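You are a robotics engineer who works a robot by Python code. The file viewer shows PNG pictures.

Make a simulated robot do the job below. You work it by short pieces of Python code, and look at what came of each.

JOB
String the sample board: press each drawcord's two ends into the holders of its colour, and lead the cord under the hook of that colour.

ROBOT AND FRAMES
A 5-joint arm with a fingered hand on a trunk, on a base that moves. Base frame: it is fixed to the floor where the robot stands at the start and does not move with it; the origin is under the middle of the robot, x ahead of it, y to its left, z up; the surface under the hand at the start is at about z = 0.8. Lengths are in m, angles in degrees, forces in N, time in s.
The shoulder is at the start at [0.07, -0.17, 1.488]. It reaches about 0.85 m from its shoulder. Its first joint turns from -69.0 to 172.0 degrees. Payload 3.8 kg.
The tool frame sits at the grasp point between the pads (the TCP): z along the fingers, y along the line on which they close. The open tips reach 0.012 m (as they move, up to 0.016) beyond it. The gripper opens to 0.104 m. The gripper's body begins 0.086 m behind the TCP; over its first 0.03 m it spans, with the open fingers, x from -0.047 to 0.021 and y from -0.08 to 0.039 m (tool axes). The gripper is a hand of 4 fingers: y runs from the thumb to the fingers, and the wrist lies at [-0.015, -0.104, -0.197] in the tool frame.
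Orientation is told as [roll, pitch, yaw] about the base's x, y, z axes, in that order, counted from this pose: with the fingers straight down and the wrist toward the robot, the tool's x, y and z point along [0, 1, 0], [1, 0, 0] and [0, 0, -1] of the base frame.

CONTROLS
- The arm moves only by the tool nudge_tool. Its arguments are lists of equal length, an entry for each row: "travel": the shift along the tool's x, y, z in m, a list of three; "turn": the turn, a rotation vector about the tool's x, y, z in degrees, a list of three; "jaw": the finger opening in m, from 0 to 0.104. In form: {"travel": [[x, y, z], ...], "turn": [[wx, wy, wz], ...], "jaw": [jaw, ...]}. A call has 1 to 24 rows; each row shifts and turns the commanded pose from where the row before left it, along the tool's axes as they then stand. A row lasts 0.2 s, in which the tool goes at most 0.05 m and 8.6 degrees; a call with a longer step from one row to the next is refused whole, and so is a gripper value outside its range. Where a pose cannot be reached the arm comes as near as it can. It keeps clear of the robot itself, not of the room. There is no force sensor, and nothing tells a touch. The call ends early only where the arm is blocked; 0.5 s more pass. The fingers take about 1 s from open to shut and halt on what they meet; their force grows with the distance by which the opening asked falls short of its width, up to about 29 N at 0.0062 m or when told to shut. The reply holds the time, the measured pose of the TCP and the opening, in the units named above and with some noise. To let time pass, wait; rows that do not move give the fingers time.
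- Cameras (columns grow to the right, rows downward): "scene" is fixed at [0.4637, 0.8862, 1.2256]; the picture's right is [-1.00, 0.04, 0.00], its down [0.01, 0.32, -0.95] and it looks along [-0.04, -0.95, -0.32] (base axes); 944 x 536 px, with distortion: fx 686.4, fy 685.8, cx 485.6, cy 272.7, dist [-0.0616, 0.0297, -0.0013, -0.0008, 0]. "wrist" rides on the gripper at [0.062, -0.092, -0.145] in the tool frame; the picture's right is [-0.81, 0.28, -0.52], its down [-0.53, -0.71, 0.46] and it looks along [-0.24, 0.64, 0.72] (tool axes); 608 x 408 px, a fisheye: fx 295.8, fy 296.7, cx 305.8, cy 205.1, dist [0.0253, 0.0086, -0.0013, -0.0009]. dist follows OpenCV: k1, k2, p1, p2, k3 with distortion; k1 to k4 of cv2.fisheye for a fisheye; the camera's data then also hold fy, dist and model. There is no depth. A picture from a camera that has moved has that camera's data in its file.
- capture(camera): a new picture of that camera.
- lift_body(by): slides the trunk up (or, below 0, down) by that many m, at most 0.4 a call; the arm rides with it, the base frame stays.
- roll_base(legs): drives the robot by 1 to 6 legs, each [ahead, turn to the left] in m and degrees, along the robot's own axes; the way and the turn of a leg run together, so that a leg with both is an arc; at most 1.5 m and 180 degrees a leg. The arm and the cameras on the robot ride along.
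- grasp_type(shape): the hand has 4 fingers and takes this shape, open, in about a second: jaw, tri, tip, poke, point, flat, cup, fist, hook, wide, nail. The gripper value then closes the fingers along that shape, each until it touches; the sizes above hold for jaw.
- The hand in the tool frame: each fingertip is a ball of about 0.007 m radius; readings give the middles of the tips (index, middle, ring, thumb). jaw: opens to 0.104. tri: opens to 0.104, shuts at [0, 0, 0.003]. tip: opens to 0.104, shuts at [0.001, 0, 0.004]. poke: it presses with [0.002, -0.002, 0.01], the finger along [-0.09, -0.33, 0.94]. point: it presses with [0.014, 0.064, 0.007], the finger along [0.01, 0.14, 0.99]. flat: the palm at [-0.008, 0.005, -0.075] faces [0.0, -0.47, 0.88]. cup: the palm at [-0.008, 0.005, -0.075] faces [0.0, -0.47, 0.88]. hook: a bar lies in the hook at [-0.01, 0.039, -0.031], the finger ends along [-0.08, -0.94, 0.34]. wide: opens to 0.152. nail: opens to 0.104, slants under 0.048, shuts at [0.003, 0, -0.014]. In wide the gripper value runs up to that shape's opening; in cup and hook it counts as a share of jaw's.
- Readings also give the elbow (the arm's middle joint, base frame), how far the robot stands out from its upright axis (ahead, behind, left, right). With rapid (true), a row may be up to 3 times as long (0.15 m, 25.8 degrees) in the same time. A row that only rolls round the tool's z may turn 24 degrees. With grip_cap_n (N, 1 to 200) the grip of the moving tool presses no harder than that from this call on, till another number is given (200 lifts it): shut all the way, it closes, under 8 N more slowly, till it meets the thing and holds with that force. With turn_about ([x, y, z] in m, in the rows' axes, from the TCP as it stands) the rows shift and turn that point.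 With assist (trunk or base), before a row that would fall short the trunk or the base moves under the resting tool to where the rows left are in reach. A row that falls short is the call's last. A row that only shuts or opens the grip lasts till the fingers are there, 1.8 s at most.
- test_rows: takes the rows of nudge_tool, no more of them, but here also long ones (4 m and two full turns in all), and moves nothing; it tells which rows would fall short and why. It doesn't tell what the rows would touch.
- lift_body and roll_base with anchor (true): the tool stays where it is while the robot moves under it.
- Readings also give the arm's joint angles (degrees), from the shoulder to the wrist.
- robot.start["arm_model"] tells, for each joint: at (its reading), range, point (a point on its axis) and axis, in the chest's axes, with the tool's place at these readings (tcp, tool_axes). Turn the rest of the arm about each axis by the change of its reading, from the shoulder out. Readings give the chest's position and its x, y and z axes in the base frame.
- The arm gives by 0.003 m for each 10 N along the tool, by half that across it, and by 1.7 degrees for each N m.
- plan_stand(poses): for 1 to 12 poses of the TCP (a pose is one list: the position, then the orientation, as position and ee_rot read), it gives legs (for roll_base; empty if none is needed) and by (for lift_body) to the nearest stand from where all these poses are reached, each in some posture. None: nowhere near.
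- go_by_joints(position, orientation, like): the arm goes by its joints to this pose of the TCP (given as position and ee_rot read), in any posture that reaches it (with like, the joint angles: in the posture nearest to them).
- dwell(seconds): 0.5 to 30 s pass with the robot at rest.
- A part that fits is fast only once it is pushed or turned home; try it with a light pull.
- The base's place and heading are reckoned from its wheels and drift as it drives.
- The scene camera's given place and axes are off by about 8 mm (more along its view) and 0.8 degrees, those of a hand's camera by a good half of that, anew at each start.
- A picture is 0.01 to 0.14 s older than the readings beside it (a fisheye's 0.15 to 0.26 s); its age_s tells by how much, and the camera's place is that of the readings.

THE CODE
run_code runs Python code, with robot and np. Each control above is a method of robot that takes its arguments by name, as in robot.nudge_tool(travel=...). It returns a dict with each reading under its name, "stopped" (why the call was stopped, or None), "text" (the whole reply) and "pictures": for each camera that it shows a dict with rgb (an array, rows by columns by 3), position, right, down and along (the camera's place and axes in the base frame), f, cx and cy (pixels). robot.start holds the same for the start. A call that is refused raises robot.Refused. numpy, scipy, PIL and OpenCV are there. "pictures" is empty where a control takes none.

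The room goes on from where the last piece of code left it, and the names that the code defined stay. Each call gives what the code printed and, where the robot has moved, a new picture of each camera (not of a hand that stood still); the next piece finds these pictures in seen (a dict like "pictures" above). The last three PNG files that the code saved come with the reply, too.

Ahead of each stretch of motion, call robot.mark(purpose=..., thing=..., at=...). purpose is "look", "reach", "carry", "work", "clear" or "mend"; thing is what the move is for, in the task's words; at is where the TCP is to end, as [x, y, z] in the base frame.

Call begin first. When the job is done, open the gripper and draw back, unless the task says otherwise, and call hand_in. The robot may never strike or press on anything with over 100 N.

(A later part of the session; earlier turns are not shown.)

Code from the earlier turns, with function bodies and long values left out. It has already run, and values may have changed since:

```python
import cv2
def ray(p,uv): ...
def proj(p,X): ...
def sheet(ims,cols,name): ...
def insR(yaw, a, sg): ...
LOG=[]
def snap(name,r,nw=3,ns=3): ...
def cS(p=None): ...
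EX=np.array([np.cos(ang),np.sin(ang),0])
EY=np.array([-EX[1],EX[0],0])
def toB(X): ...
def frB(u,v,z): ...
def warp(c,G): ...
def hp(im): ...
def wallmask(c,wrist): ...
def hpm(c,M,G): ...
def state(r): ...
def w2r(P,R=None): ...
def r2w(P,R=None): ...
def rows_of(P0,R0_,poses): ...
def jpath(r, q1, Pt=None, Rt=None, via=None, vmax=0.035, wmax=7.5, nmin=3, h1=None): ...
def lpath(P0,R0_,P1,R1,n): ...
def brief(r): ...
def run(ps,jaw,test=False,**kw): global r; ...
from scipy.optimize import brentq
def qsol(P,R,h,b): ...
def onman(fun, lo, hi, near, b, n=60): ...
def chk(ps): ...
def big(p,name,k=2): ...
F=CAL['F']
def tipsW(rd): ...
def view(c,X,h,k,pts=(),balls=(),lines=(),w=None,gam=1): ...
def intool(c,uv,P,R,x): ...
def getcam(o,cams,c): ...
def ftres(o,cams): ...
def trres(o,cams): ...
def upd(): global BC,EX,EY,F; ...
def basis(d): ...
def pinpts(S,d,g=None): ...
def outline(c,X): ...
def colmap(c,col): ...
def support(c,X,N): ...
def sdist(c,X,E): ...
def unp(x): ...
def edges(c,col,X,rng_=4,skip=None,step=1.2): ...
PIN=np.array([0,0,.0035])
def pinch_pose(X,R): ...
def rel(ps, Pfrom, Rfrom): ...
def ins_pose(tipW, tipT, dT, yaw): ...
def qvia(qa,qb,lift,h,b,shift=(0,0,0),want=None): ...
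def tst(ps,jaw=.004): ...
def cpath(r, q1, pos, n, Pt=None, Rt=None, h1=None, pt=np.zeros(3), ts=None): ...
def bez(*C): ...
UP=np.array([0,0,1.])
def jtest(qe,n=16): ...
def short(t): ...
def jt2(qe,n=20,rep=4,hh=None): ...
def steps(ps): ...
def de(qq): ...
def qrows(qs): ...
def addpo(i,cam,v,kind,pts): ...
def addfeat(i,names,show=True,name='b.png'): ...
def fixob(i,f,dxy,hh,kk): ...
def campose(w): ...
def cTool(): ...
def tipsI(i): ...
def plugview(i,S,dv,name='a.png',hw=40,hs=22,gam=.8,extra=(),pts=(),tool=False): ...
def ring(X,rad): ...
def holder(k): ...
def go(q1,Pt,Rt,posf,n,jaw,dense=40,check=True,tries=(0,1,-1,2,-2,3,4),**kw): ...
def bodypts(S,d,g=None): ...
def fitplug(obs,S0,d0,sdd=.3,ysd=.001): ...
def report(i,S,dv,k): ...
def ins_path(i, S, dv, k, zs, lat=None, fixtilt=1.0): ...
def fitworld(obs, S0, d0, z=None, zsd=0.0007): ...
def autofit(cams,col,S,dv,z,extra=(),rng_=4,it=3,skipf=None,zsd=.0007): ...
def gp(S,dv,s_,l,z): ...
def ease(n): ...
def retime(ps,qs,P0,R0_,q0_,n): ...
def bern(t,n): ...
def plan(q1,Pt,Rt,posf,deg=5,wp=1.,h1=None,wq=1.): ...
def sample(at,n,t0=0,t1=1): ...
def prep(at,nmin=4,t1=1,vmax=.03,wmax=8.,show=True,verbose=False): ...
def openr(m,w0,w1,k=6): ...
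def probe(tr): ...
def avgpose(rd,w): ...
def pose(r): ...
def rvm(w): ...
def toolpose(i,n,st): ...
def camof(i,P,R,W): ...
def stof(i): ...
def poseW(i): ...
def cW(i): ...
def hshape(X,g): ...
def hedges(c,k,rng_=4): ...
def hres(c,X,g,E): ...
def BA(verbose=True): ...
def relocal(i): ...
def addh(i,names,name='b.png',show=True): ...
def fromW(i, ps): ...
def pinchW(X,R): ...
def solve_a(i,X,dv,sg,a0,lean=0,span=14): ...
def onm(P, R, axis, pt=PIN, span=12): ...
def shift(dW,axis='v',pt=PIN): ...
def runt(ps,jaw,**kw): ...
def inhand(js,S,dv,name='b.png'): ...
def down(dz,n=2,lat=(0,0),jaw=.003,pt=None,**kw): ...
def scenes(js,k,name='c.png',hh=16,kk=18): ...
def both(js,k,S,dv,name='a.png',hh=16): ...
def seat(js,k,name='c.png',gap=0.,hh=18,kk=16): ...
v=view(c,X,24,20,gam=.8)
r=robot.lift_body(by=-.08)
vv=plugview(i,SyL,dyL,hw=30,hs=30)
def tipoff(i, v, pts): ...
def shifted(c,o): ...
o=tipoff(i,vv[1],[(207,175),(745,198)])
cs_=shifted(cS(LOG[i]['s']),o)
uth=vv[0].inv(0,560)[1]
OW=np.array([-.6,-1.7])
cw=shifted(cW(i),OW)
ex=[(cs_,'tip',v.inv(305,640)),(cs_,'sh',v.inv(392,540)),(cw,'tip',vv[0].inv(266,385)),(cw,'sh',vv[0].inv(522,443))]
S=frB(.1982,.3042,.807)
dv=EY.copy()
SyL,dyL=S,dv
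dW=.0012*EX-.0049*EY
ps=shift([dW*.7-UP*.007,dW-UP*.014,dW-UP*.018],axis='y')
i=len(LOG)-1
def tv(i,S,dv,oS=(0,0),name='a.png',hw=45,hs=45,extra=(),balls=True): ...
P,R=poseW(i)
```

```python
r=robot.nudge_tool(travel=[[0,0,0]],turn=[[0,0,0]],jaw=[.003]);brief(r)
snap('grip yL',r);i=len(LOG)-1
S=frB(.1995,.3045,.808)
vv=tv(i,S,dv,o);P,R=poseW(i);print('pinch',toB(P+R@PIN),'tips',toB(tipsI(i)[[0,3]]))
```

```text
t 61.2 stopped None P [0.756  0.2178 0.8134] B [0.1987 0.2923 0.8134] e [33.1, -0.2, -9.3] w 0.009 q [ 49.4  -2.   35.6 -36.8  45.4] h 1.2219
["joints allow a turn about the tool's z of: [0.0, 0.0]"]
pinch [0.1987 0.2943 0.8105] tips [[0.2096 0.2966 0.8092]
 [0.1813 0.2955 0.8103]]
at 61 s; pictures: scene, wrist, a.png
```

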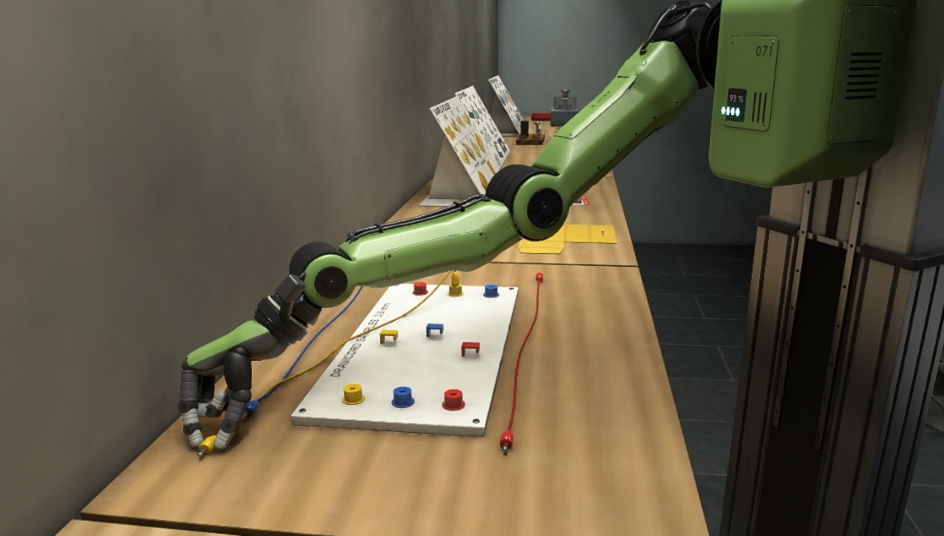

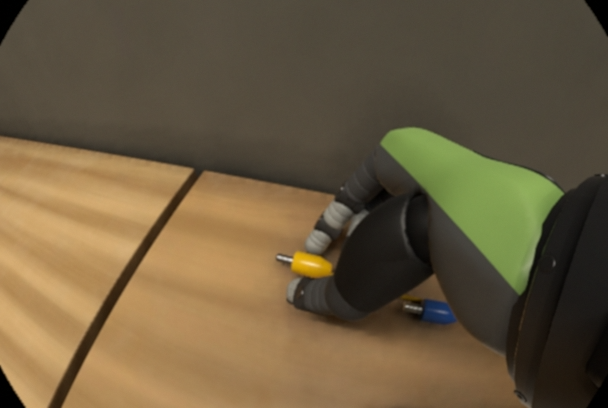

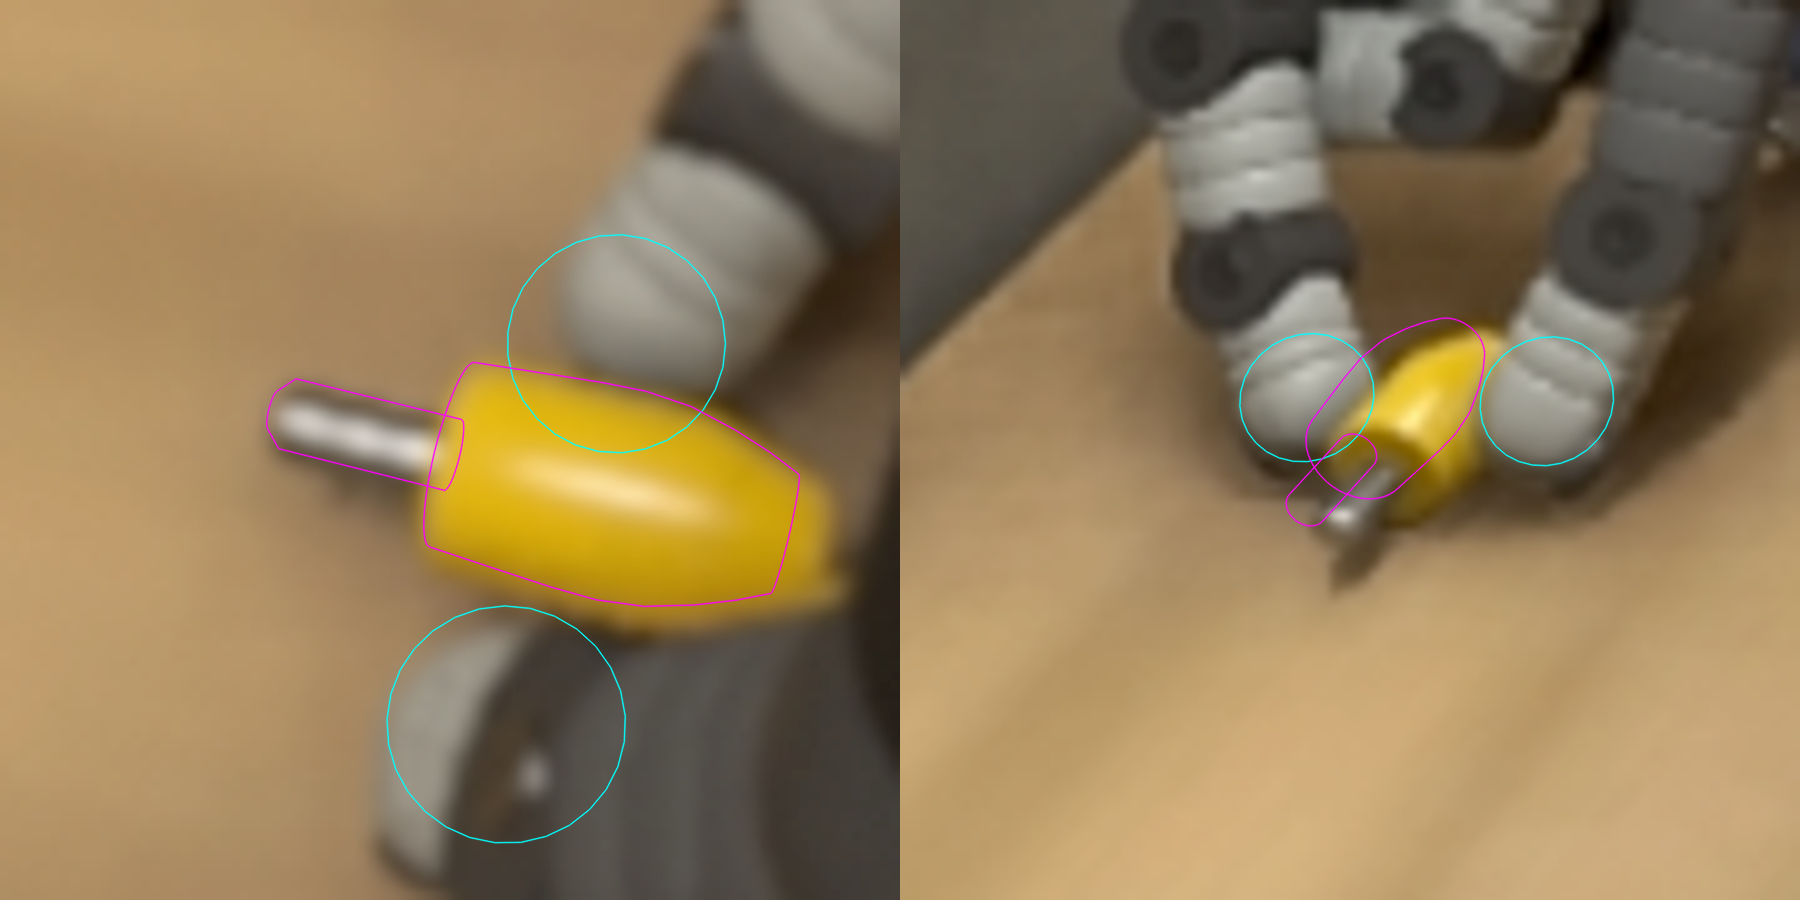

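```python
import time;time.sleep(.4)
snap('grip yL2',r);i=len(LOG)-1
vv=tv(i,S,dv,o)
```

```text
at 61 s; pictures: a.png
```

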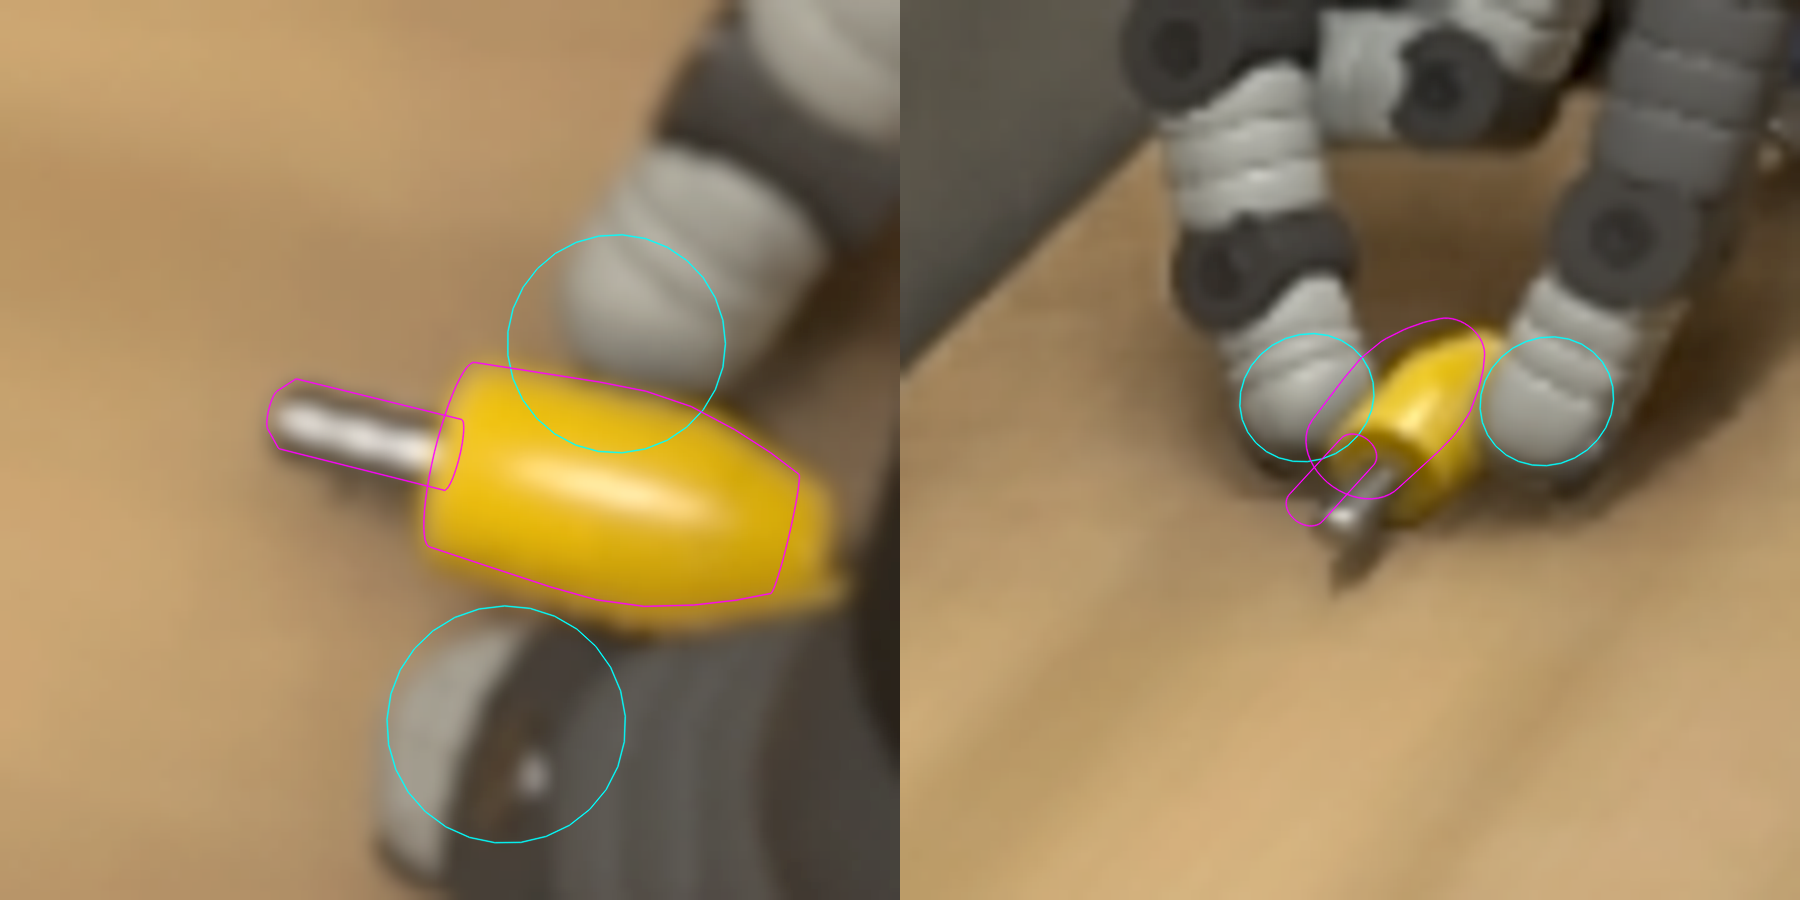

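```python
robot.mark(purpose='carry',thing='yellow drawcord left end to its yellow holder',at=[float(x) for x in w2r(F['hyL']+UP*.02)])
ps=shift([UP*.001,UP*.002,UP*.003,UP*.008],axis='y')
runt(ps,.003)
snap('lift yL',r);i=len(LOG)-1
vv=tv(i,S+UP*.005,dv,o);P,R=poseW(i);print('pinch',toB(P+R@PIN),'tips',toB(tipsI(i)[[0,3]]))
```

```text
turns [0. 0. 0. 0.]
t 62.7 stopped None P [0.7565 0.2188 0.8205] B [0.1991 0.2934 0.8205] e [33.1, -0.2, -9.2] w 0.0063 q [ 48.8  -2.1  38.3 -38.9  45.4] h 1.2219
["joints allow a turn about the tool's z of: [0.0, 0.0]"]
  err mm [ 0.5  1.  -0.9] deg [-0.04 -0.01  0.07]
pinch [0.1991 0.2953 0.8176] tips [[0.2078 0.297  0.8181]
 [0.1847 0.2964 0.8184]]
at 63 s; pictures: scene, wrist, a.png
```

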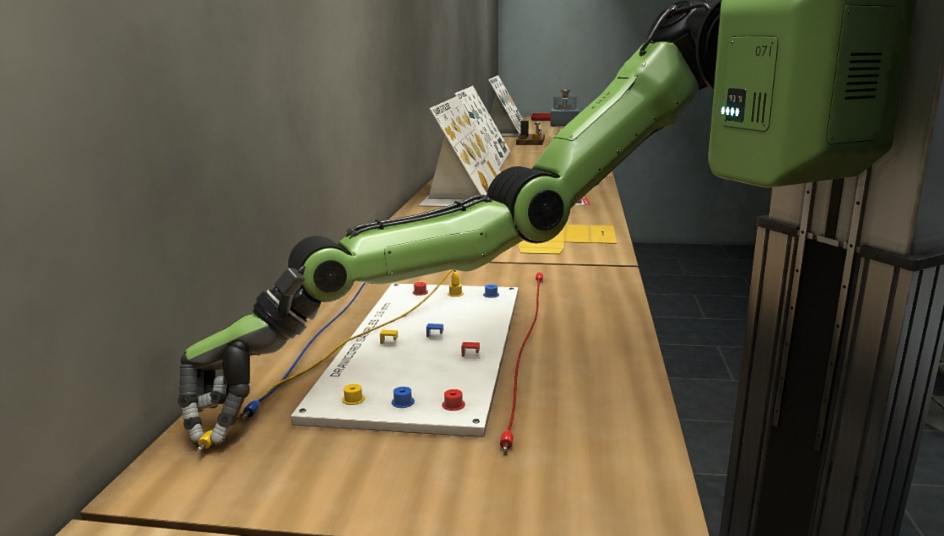

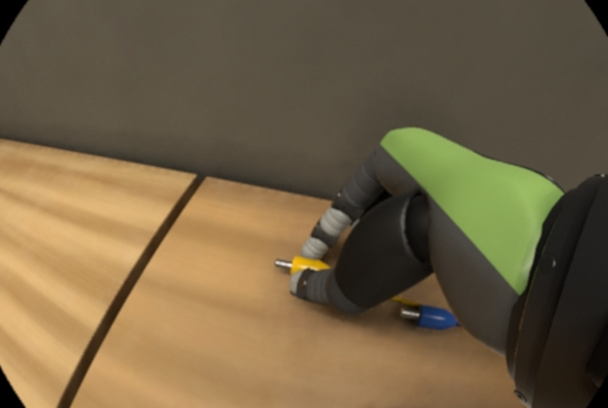

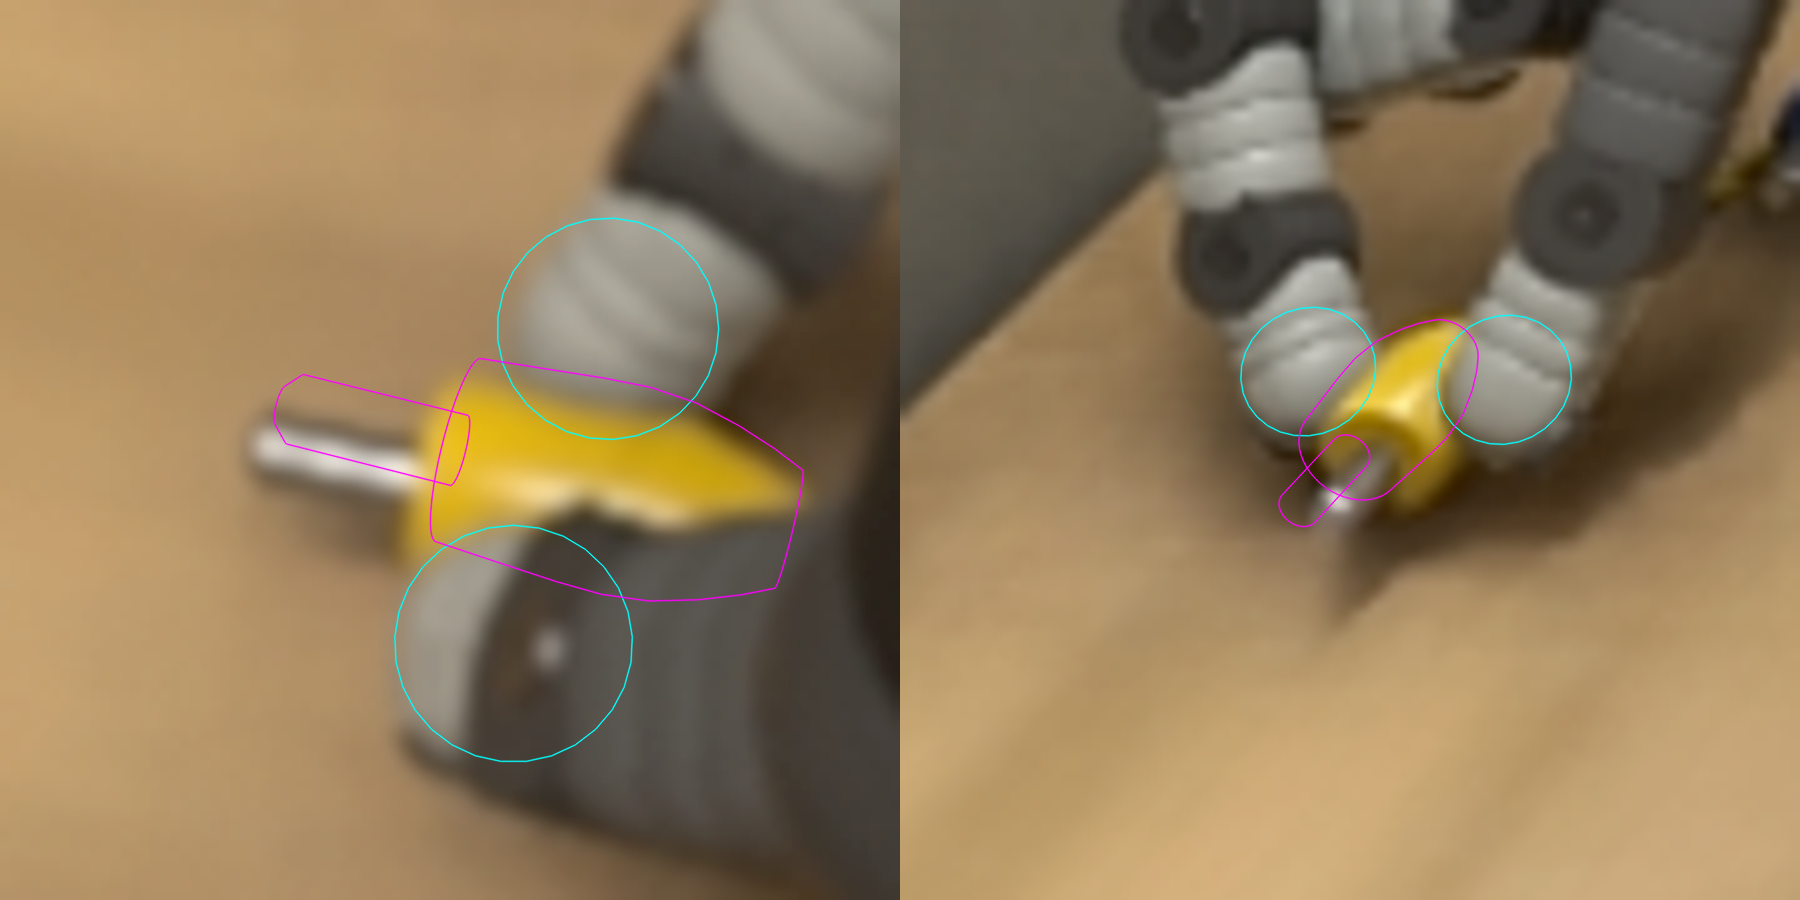

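```python
r=robot.dwell(seconds=1.0);brief(r)
snap('dwell yL',r);j=len(LOG)-1
def flow(i,j,box,key='w'):
    x0,y0,x1,y1=box;A=cv2.cvtColor(LOG[i][key]['rgb'].astype(np.uint8),cv2.COLOR_RGB2GRAY).astype(np.float32)[y0:y1,x0:x1];B=cv2.cvtColor(LOG[j][key]['rgb'].astype(np.uint8),cv2.COLOR_RGB2GRAY).astype(np.float32)[y0:y1,x0:x1]
    cc,M=cv2.findTransformECC(A,B,np.eye(2,3,dtype=np.float32),cv2.MOTION_TRANSLATION,(3,100,1e-6),None,1);return M[:,2].round(2),round(cc,3)
print('pin',flow(i,j,(270,254,297,274)),'thumb',flow(i,j,(286,276,320,304)),'index',flow(i,j,(298,230,330,256)),r['fingertips'])
vv=tv(j,S+UP*.005,dv,o)
```

```text
t 63.9 stopped None P [0.7564 0.2188 0.8204] B [0.1989 0.2934 0.8204] e [33.1, -0.2, -9.2] w 0.0057 q [ 48.8  -2.1  38.3 -38.9  45.4] h 1.2219
pin (array([ 0.09, -0.06], dtype=float32), 0.995) thumb (array([-0.07, -0.23], dtype=float32), 0.99) index (array([0.05, 0.65], dtype=float32), 0.996) [[0.0016, 0.0087, 0.004], [-0.0086, -0.0029, -0.0581], [-0.026, -0.0048, -0.0647], [0.0014, -0.0144, 0.0033]]
at 64 s; pictures: scene, wrist, a.png
```

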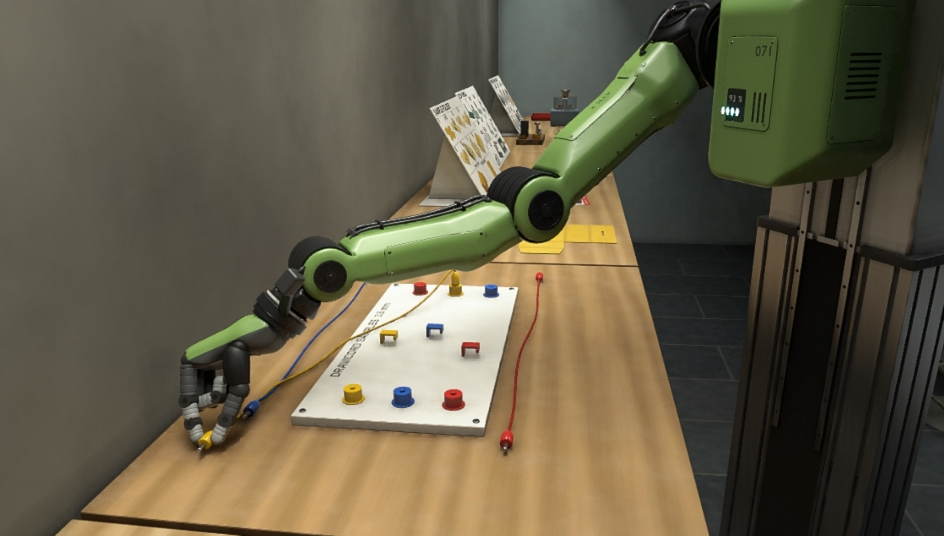

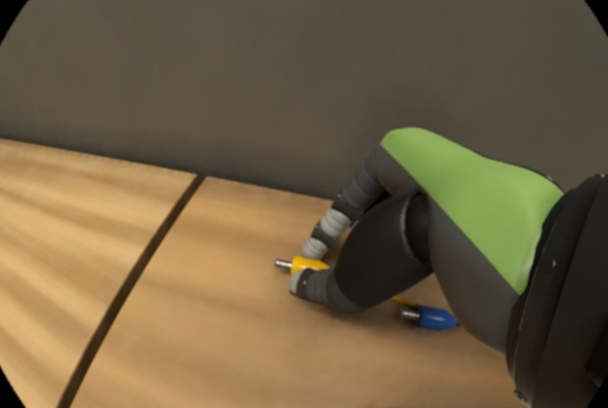

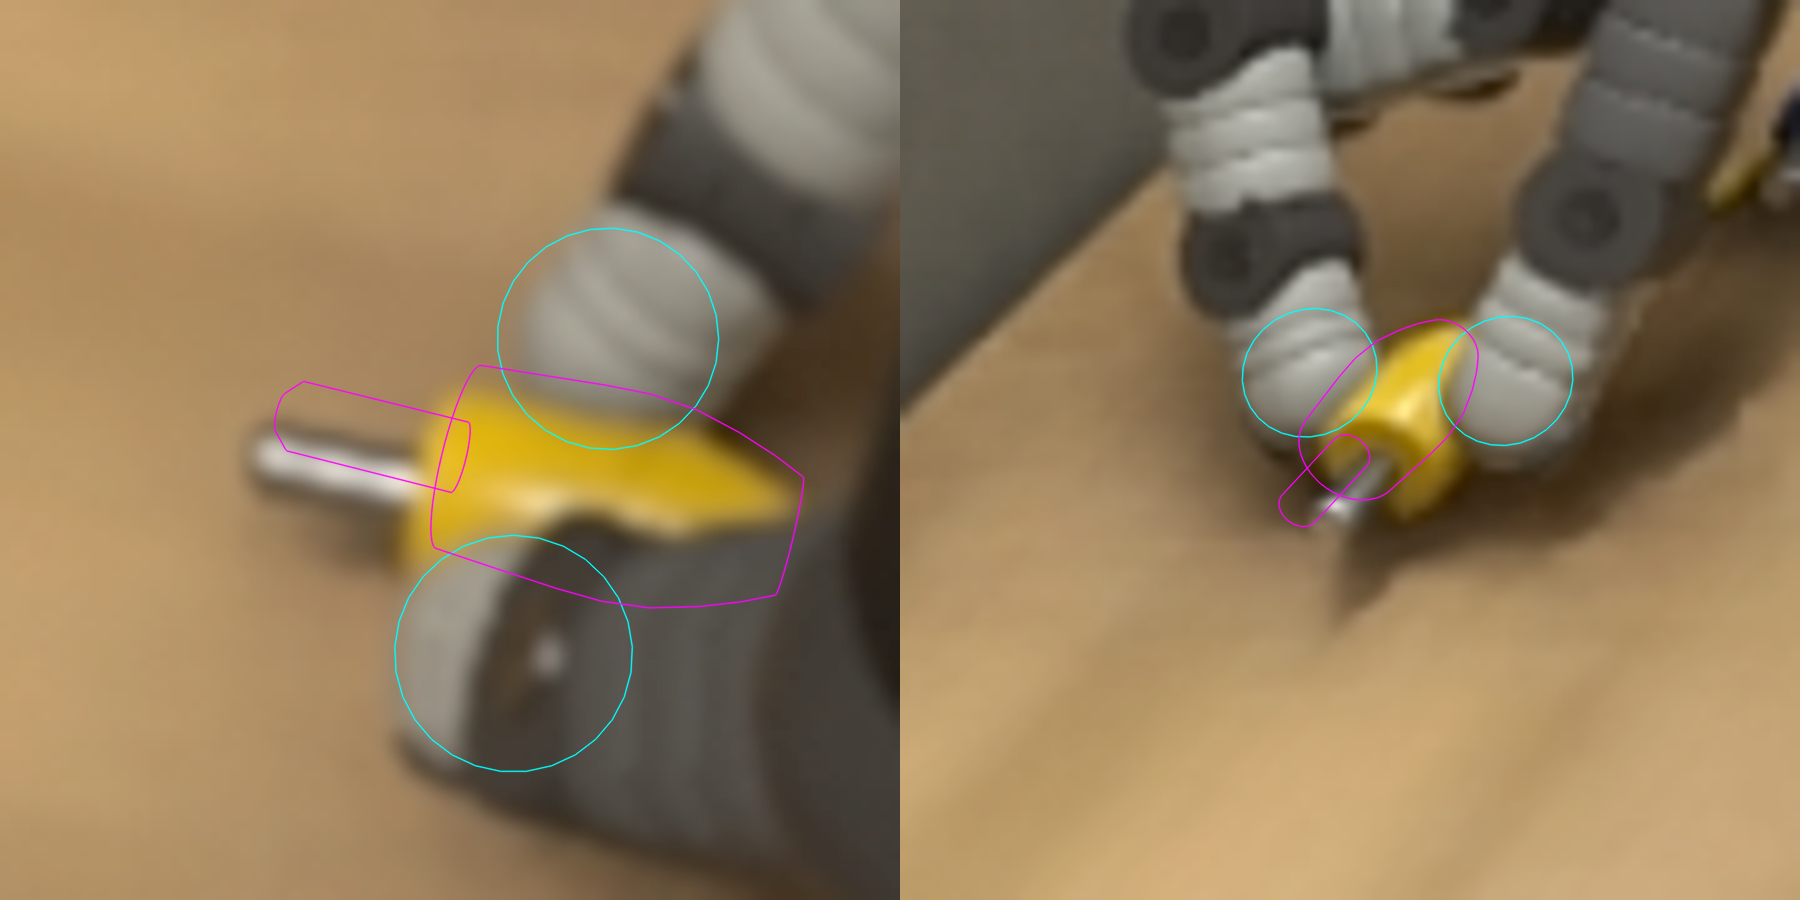

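```python
for n,L in enumerate(LOG):
    rr=L['r'];ft=np.array(rr['fingertips']);print(n,L['name'],rr['clock'],rr['gripper_width'],np.round(rr['position'],4),rr['ee_rot'],(ft[0]*1e3).round(1),(ft[3]*1e3).round(1))
```

```text
0 start 0.0 0.1039 [ 0.3496 -0.5616  1.0392] [0.1, 0.0, 0.0] [ 5.6 58.5  3. ] [ -0.2 -58.9   2. ]
1 turn 2.7 0.1042 [ 0.5477 -0.374   1.0403] [0.1, 0.0, 23.8] [ 1.5 58.6  2.1] [  0.4 -59.7   2.2]
2 above yR high 5.3 0.0434 [ 0.6717 -0.3333  1.062 ] [-27.0, -7.2, -4.3] [ 0.  29.4  4. ] [ -0.2 -29.4   2.7]
3 above yR 7.9 0.0436 [ 0.6726 -0.3337  0.8768] [-27.0, -7.5, -4.3] [ 0.  29.4  4. ] [ -0.2 -29.4   2.7]
4 astride yR 9.8 0.0432 [ 0.6885 -0.3266  0.8169] [-16.8, -9.1, -10.6] [-0.3 28.8  4.3] [  0.3 -28.    3.2]
5 pinched yR 12.3 0.0122 [ 0.6892 -0.3256  0.811 ] [-20.4, -3.6, -10.3] [ 0.5 11.4  3.4] [  0.5 -11.7   1.5]
6 carry yR mid 15.5 0.0112 [ 0.5761 -0.272   0.8912] [34.5, -9.0, 1.2] [ 0.5 11.4  3.4] [ -0.2 -11.5   2. ]
7 hover hyR 18.1 0.0112 [ 0.4789 -0.23    0.8716] [63.9, -1.3, 0.5] [ 0.5 11.4  3.4] [ -0.2 -11.5   2. ]
8 mouth hyR 19.9 0.0112 [ 0.4785 -0.2344  0.8621] [65.0, -0.9, -2.6] [ 0.5 11.4  3.4] [ -0.2 -11.5   2. ]
9 pressed hyR 21.9 0.0051 [ 0.4779 -0.2356  0.8449] [65.5, -0.6, -5.9] [1.6 8.8 4. ] [-0.4 -7.8  1.9]
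10 over fallen yR 26.8 0.0285 [ 0.4675 -0.1932  0.8507] [-34.5, 0.1, 61.9] [-0.1 21.3  3.7] [  0.5 -21.3   3.2]
11 astride fallen yR 28.5 0.0283 [ 0.4702 -0.1929  0.8252] [-38.5, -0.1, 62.9] [-0.1 19.2  3.9] [ -0.9 -23.3   2.8]
12 narrowed fallen yR 30.3 0.0168 [ 0.4755 -0.1951  0.8252] [-38.7, -0.1, 62.7] [ 1.3 11.1  3.8] [  0.6 -11.6   2.4]
13 shifted fallen yR 31.2 0.012 [ 0.4752 -0.1946  0.8254] [-38.7, -0.1, 62.7] [0.6 9.6 3.1] [  0.1 -11.6   2.4]
14 shifted fallen yR 34.0 0.0258 [ 0.4824 -0.1848  0.8256] [-38.7, 0.0, 57.6] [-0.4 19.3  4. ] [ -0.2 -19.9   2.4]
15 pinched fallen yR 36.2 0.0162 [ 0.4864 -0.1869  0.8246] [-38.9, -0.3, 57.6] [ 0.9 11.6  1.9] [-2.2 -9.9  0.4]
16 lifted yR 37.9 0.0152 [ 0.4853 -0.1934  0.8636] [-17.9, -12.2, 68.9] [ 1.1 12.8  3.1] [  1.2 -10.9   2.3]
17 hover2 hyR 41.3 0.0137 [ 0.4794 -0.233   0.8606] [50.3, 3.9, 1.8] [ 2.  11.4  3.2] [  1.2 -10.9   2.3]
18 dip hyR 42.9 0.0137 [ 0.4801 -0.2299  0.8497] [50.6, 1.5, -0.8] [ 1.2 11.5  2.6] [  1.2 -10.9   2.3]
19 press1 hyR 44.1 0.0119 [ 0.4809 -0.2318  0.85  ] [50.6, 1.6, -1.3] [ 1.7 10.4  2.8] [ 1.3 -9.7  1.5]
20 press2 hyR 44.8 0.0107 [ 0.4801 -0.2324  0.8459] [50.6, 1.5, -2.2] [ 1.3 10.4  2.8] [ 1.3 -9.7  1.5]
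21 regrip hyR 47.0 0.0222 [ 0.48   -0.226   0.8464] [50.7, 1.4, -2.3] [ 0.3 18.2  3.4] [ -0.1 -19.    2.9]
22 closed hyR 48.4 0.0137 [ 0.4809 -0.2259  0.8513] [50.8, 1.6, -1.3] [0.5 9.4 3.2] [ -0.3 -12.6   0.9]
23 press hyR 49.3 0.0137 [ 0.4802 -0.2251  0.848 ] [50.9, 1.2, -2.9] [0.5 9.4 3.2] [  2.2 -12.    1.6]
24 press2 hyR 50.2 0.0135 [ 0.4801 -0.2255  0.8433] [50.9, 1.0, -4.4] [2.3 9.5 2.9] [  4.2 -10.    1.8]
25 press3 hyR 50.7 0.0139 [ 0.4817 -0.2238  0.8404] [50.9, 0.9, -5.0] [2.3 9.5 2.9] [  4.2 -10.    1.8]
26 pull hyR 51.5 0.013 [ 0.4802 -0.2264  0.8447] [50.5, 1.7, -2.6] [ 1.4 10.1  2.4] [  1.  -10.3   1.3]
27 open hyR 53.0 0.0276 [ 0.4796 -0.2283  0.8465] [50.6, 1.7, -2.7] [-0.1 21.2  4.5] [  0.1 -22.3   2.6]
28 over yL 58.0 0.0275 [0.7547 0.2238 0.9098] [33.9, -0.2, -9.3] [-0.1 21.2  4.5] [  0.1 -22.3   2.6]
29 near yL 59.6 0.0275 [0.7552 0.2227 0.8285] [33.9, -0.2, -9.4] [-0.1 21.2  4.5] [  0.1 -22.3   2.6]
30 at yL 60.5 0.0275 [0.7562 0.2176 0.8131] [33.1, -0.3, -9.2] [-0.1 21.2  4.5] [  0.1 -22.3   2.6]
31 grip yL 61.2 0.009 [0.7558 0.2174 0.8134] [33.1, -0.2, -9.3] [ 1.2 10.9  5.9] [  1.  -17.4   4.3]
32 grip yL2 61.2 0.009 [0.7558 0.2174 0.8134] [33.1, -0.2, -9.3] [ 1.2 10.9  5.9] [  1.  -17.4   4.3]
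33 lift yL 62.7 0.0063 [0.7564 0.219  0.8202] [33.1, -0.2, -9.2] [1.6 8.7 4. ] [  1.4 -14.4   3.3]
34 dwell yL 63.9 0.0057 [0.7561 0.2191 0.8201] [33.1, -0.2, -9.2] [1.6 8.7 4. ] [  1.4 -14.4   3.3]
at 64 s; pictures: none, as the robot has not moved
```

```python
r=robot.dwell(seconds=1.0);brief(r)
snap('dwell2 yL',r);k=len(LOG)-1
for a_,b_ in ((i,j),(j,k)):
    print('W pin',flow(a_,b_,(270,254,297,274)),'thumb',flow(a_,b_,(286,276,320,304)),'index',flow(a_,b_,(298,230,330,256)))
    print('S plug',flow(a_,b_,(196,438,212,456),'s'),'hand',flow(a_,b_,(190,325,270,365),'s'),'index',flow(a_,b_,(178,410,200,440),'s'),'thumb',flow(a_,b_,(214,408,240,440),'s'))
print(r['fingertips'])
```

```text
t 64.9 stopped None P [0.7565 0.2188 0.8204] B [0.199  0.2934 0.8204] e [33.1, -0.2, -9.2] w 0.0073 q [ 48.8  -2.1  38.3 -38.9  45.4] h 1.2219
W pin (array([ 0.09, -0.06], dtype=float32), 0.995) thumb (array([-0.07, -0.23], dtype=float32), 0.99) index (array([0.05, 0.65], dtype=float32), 0.996)
S plug (array([0.05, 0.57], dtype=float32), 0.981) hand (array([0.13, 0.23], dtype=float32), 0.996) index (array([0.38, 0.4 ], dtype=float32), 0.951) thumb (array([0.14, 0.29], dtype=float32), 0.982)
W pin (array([-0.02, -0.15], dtype=float32), 0.99) thumb (array([-0.18, -0.47], dtype=float32), 0.963) index (array([0.08, 0.13], dtype=float32), 0.996)
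S plug (array([-0.2 , -0.35], dtype=float32), 0.921) hand (array([ 0.06, -0.1 ], dtype=float32), 0.998) index (array([-0.53, -0.26], dtype=float32), 0.983) thumb (array([ 0.08, -0.23], dtype=float32), 0.989)
[[0.0016, 0.0087, 0.004], [-0.0092, -0.0017, -0.0587], [-0.026, -0.0048, -0.0647], [0.0021, -0.0137, 0.0021]]
at 65 s; pictures: scene, wrist
```

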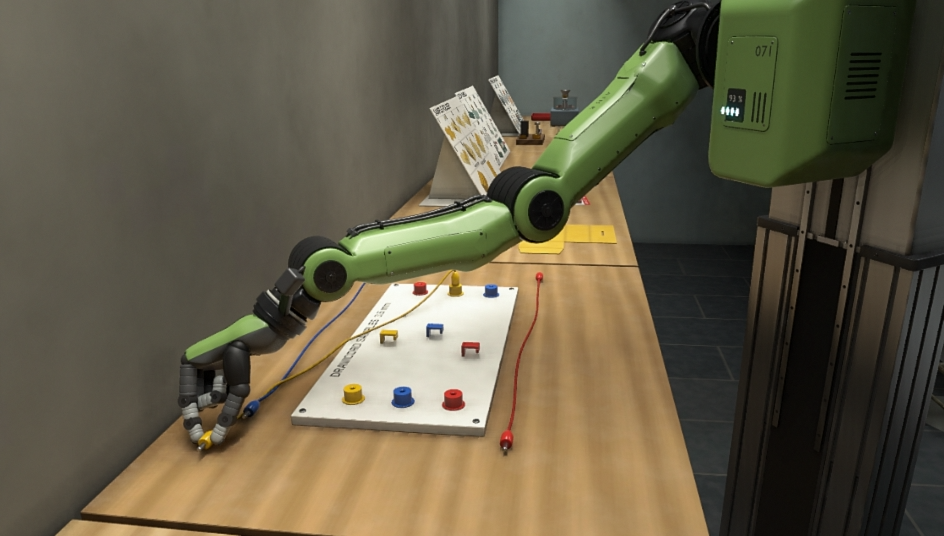

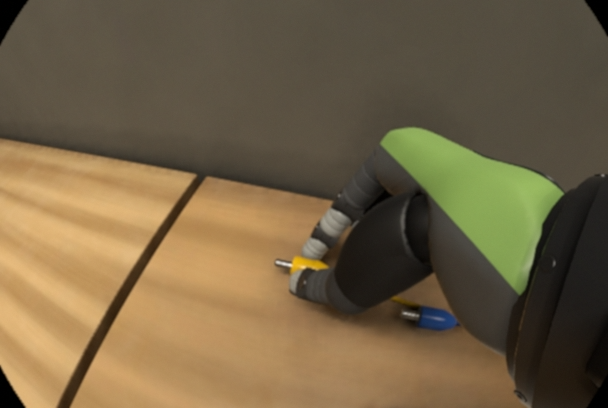

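```python
r=robot.lift_body(by=.08);brief(r)
snap('up yL',r);i=len(LOG)-1
from scipy.interpolate import CubicSpline
def spl(P0,T,Bs,P1):
    cs=CubicSpline([0]+list(T)+[1],[P0]+[w2r(frB(*x)) for x in Bs]+[P1],bc_type='natural');return lambda t:cs(t)
def cat(A,X,L=.535,d1=.21):
    d=np.linalg.norm((X-A)[:2]);h=X[2]-A[2];ch=np.hypot(d,h)
    if ch>=L:return ch,np.nan
    x=brentq(lambda x:np.sinh(x)/x-np.sqrt(L*L-h*h)/d,1e-4,20);a=d/2/x;x0=d/2-a*np.arctanh(h/L)
    return ch,A[2]+a*(np.cosh((d1-x0)/a)-np.cosh(x0/a))
q,h,b=state(r);P0,R0r=pose(r)
aL=57;y,Pt,Rt,qt=onman(lambda y:(*pinch_pose(F['hyL']+UP*.042,insR(y,aL,1)),h),-40,20,-13,b);print(y,qt.round())
posf=spl(P0,[.2,.4,.55,.7,.85],[(.18,.255,1.0),(.125,.245,1.06),(.075,.262,1.045),(.075,.275,.98),(.095,.255,.915)],Pt)
at=plan(qt,Pt,Rt,posf,deg=7)
A=F['hyR']+UP*.022
for t in np.linspace(0,1,21):
    P,R,qq=at(t);X=r2w(P)+R@(PIN-.012*np.array([np.sin(1.),0,np.cos(1.)]));B_=toB(X);print(round(t,2),B_.round(3),qq.round(),np.round(cat(A,X),3),'u@hook',round(B_[0]*.208/(B_[1]+.19),3))
```

```text
t 66.4 stopped None P [0.7571 0.2184 0.8994] B [0.1996 0.2931 0.8994] e [33.1, -0.3, -9.4] w 0.0062 q [ 48.8  -2.   38.7 -39.3  45.4] h 1.299
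-11.769730014776377 [  6. -10.  95. -37. -80.]
0.0 [0.2   0.283 0.896] [ 49.  -2.  39. -39.  45.] [0.516 0.81 ] u@hook 0.088
0.05 [0.197 0.275 0.922] [ 50.  -2.  44. -50.  40.] [0.51  0.813] u@hook 0.088
0.1 [0.196 0.264 0.949] [ 52.  -1.  48. -59.  34.] [0.504 0.816] u@hook 0.09
0.15 [0.192 0.253 0.976] [ 54.  -1.  51. -68.  28.] [0.499 0.821] u@hook 0.09
0.2 [0.185 0.244 1.001] [ 56.  -1.  53. -76.  23.] [0.495 0.828] u@hook 0.089
0.25 [0.174 0.238 1.024] [ 58.  -1.  55. -83.  17.] [0.493 0.836] u@hook 0.085
0.3 [0.16  0.235 1.042] [ 59.  -2.  57. -89.  11.] [0.493 0.843] u@hook 0.078
0.35 [0.144 0.235 1.055] [ 60.  -3.  59. -94.   6.] [0.493 0.85 ] u@hook 0.071
0.4 [0.128 0.239 1.062] [ 60.  -5.  60. -98.  -0.] [0.494 0.854] u@hook 0.062
0.45 [0.112 0.244 1.063] [  60.   -6.   61. -100.   -7.] [0.496 0.856] u@hook 0.054
0.5 [0.099 0.25  1.058] [  59.   -8.   62. -101.  -13.] [0.496 0.854] u@hook 0.047
0.55 [0.089 0.258 1.047] [  57.   -9.   64. -100.  -20.] [0.496 0.849] u@hook 0.041
0.6 [0.083 0.265 1.03 ] [ 54. -10.  66. -98. -26.] [0.496 0.841] u@hook 0.038
0.65 [0.081 0.27  1.01 ] [ 51. -11.  68. -94. -33.] [0.494 0.83 ] u@hook 0.037
0.7 [0.084 0.273 0.987] [ 46. -11.  70. -89. -40.] [0.49  0.817] u@hook 0.038
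0.75 [0.089 0.272 0.963] [ 41. -11.  73. -82. -47.] [0.484 0.801] u@hook 0.04
0.8 [0.095 0.266 0.941] [ 35. -11.  77. -74. -54.] [0.475 0.784] u@hook 0.044
0.85 [0.099 0.254 0.922] [ 29. -10.  81. -65. -61.] [0.461 0.765] u@hook 0.047
0.9 [0.097 0.236 0.907] [ 22. -10.  85. -55. -68.] [0.441 0.744] u@hook 0.047
0.95 [0.085 0.215 0.895] [ 14. -10.  90. -46. -74.] [0.416 0.724] u@hook 0.044
1.0 [0.062 0.19  0.884] [  6. -10.  95. -37. -80.] [0.387 0.705] u@hook 0.034
at 68 s; pictures: scene, wrist
```

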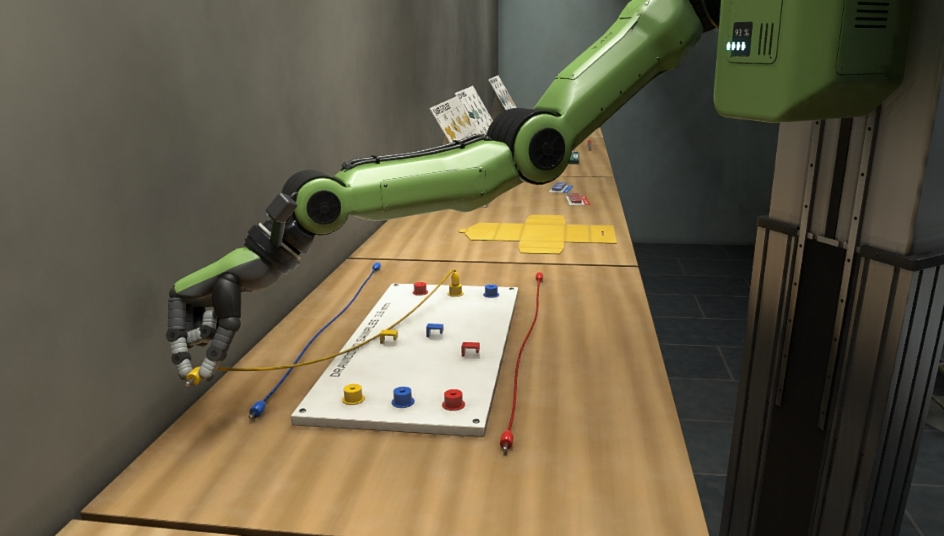

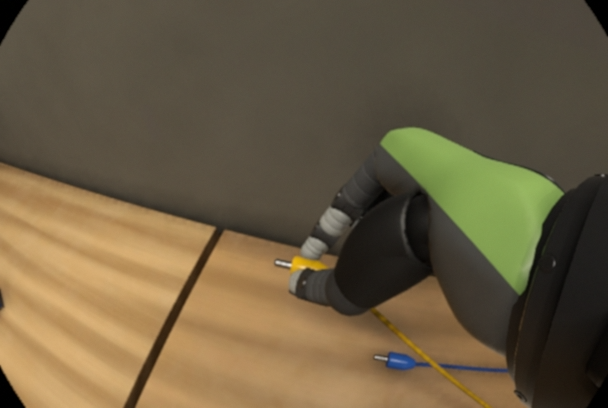

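```python
c=cS(LOG[i]['s']);P,R=poseW(i);X=P+R@(PIN-.012*np.array([np.sin(1.),0,np.cos(1.)]))-UP*.003
n=np.cross(UP,X-A);n/=np.linalg.norm(n)
pts=[]
for uv in [(452,270),(440,284),(420,304),(400,322),(380,336),(360,346),(330,357),(300,364),(270,368),(240,369),(218,369)]:
    d=ray(c,uv);d=d[1] if isinstance(d,tuple) else d;d=np.ravel(d);Y=c['position']+d*((A-c['position'])@n)/(d@n);pts.append(Y);print(toB(Y).round(3))
pts=np.array([A]+pts[1:]+[X]);print(np.linalg.norm(np.diff(pts,axis=0),axis=1).sum())
ps=prep(at,t1=.52,vmax=.04)
```

```text
[ 0.003 -0.183  0.859]
[ 0.018 -0.148  0.846]
[ 0.04  -0.095  0.83 ]
[ 0.061 -0.045  0.819]
[0.081 0.001 0.814]
[0.098 0.043 0.816]
[0.122 0.1   0.825]
[0.144 0.15  0.838]
[0.163 0.195 0.853]
[0.18  0.235 0.871]
[0.191 0.262 0.884]
0.5300743726143186
rows 14 (np.float64(0.0237), np.float64(7.41)) q range [  49.   -8.   40. -101.  -16.] [ 60.  -1.  63. -42.  44.]
max u [0.236 0.249 0.234 0.164 0.24  0.241 0.209 0.108 0.116 0.235] 
min z [0.985 0.934 0.902 0.902 0.916 0.943 0.957 1.061 1.065 0.905]
at 68 s; pictures: scene, wrist
```

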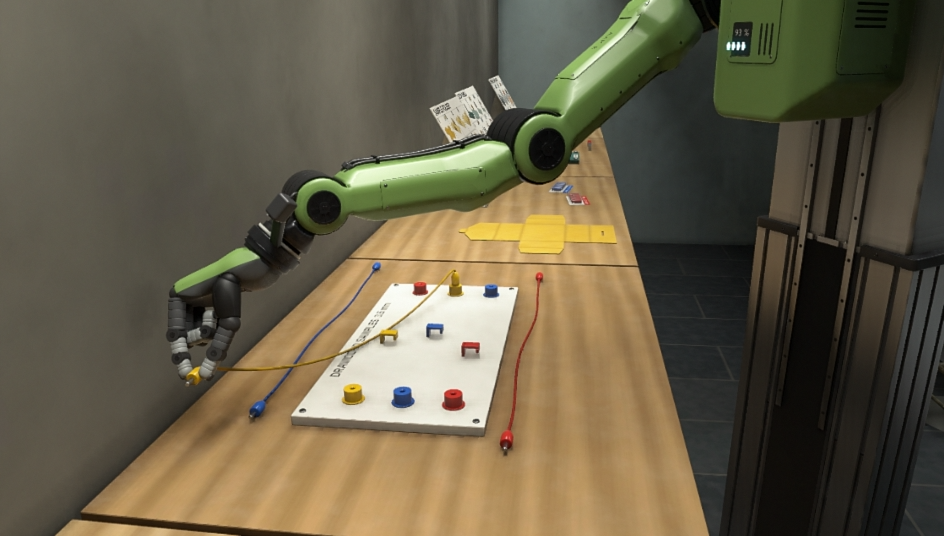

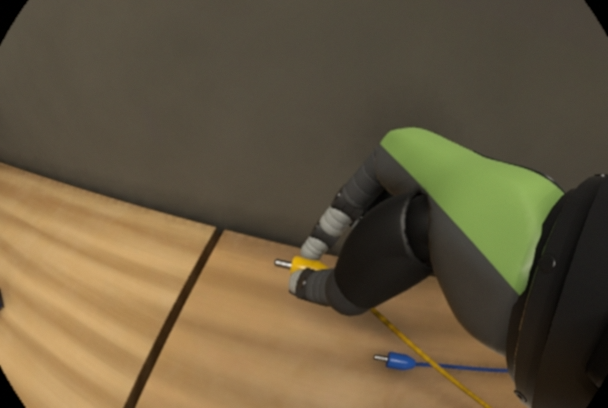

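```python
run(ps,.003)
snap('top yL',r);i=len(LOG)-1
P,R=poseW(i);aa=np.radians(57);dg=np.array([np.sin(aa),0,np.cos(aa)]);Sg=PIN+dg*.009+np.array([-np.cos(aa),0,np.sin(aa)])*.004+[0,-.0025,0]
vv=plugview(i,Sg,dg,tool=True,hw=36,hs=36)
```

```text
t 70.8 stopped None P [0.637  0.2025 1.0523] B [0.0839 0.2577 1.0523] e [-1.1, 16.5, 45.3] w 0.0071 q [  58.5   -8.3   62.8 -101.5  -15.7] h 1.299
["joints allow a turn about the tool's z of: [0.0, 0.0]"]
  err mm [-1.7 -0.4  1.3] deg [-0.13  0.28  0.16]
at 71 s; pictures: scene, wrist, a.png
```

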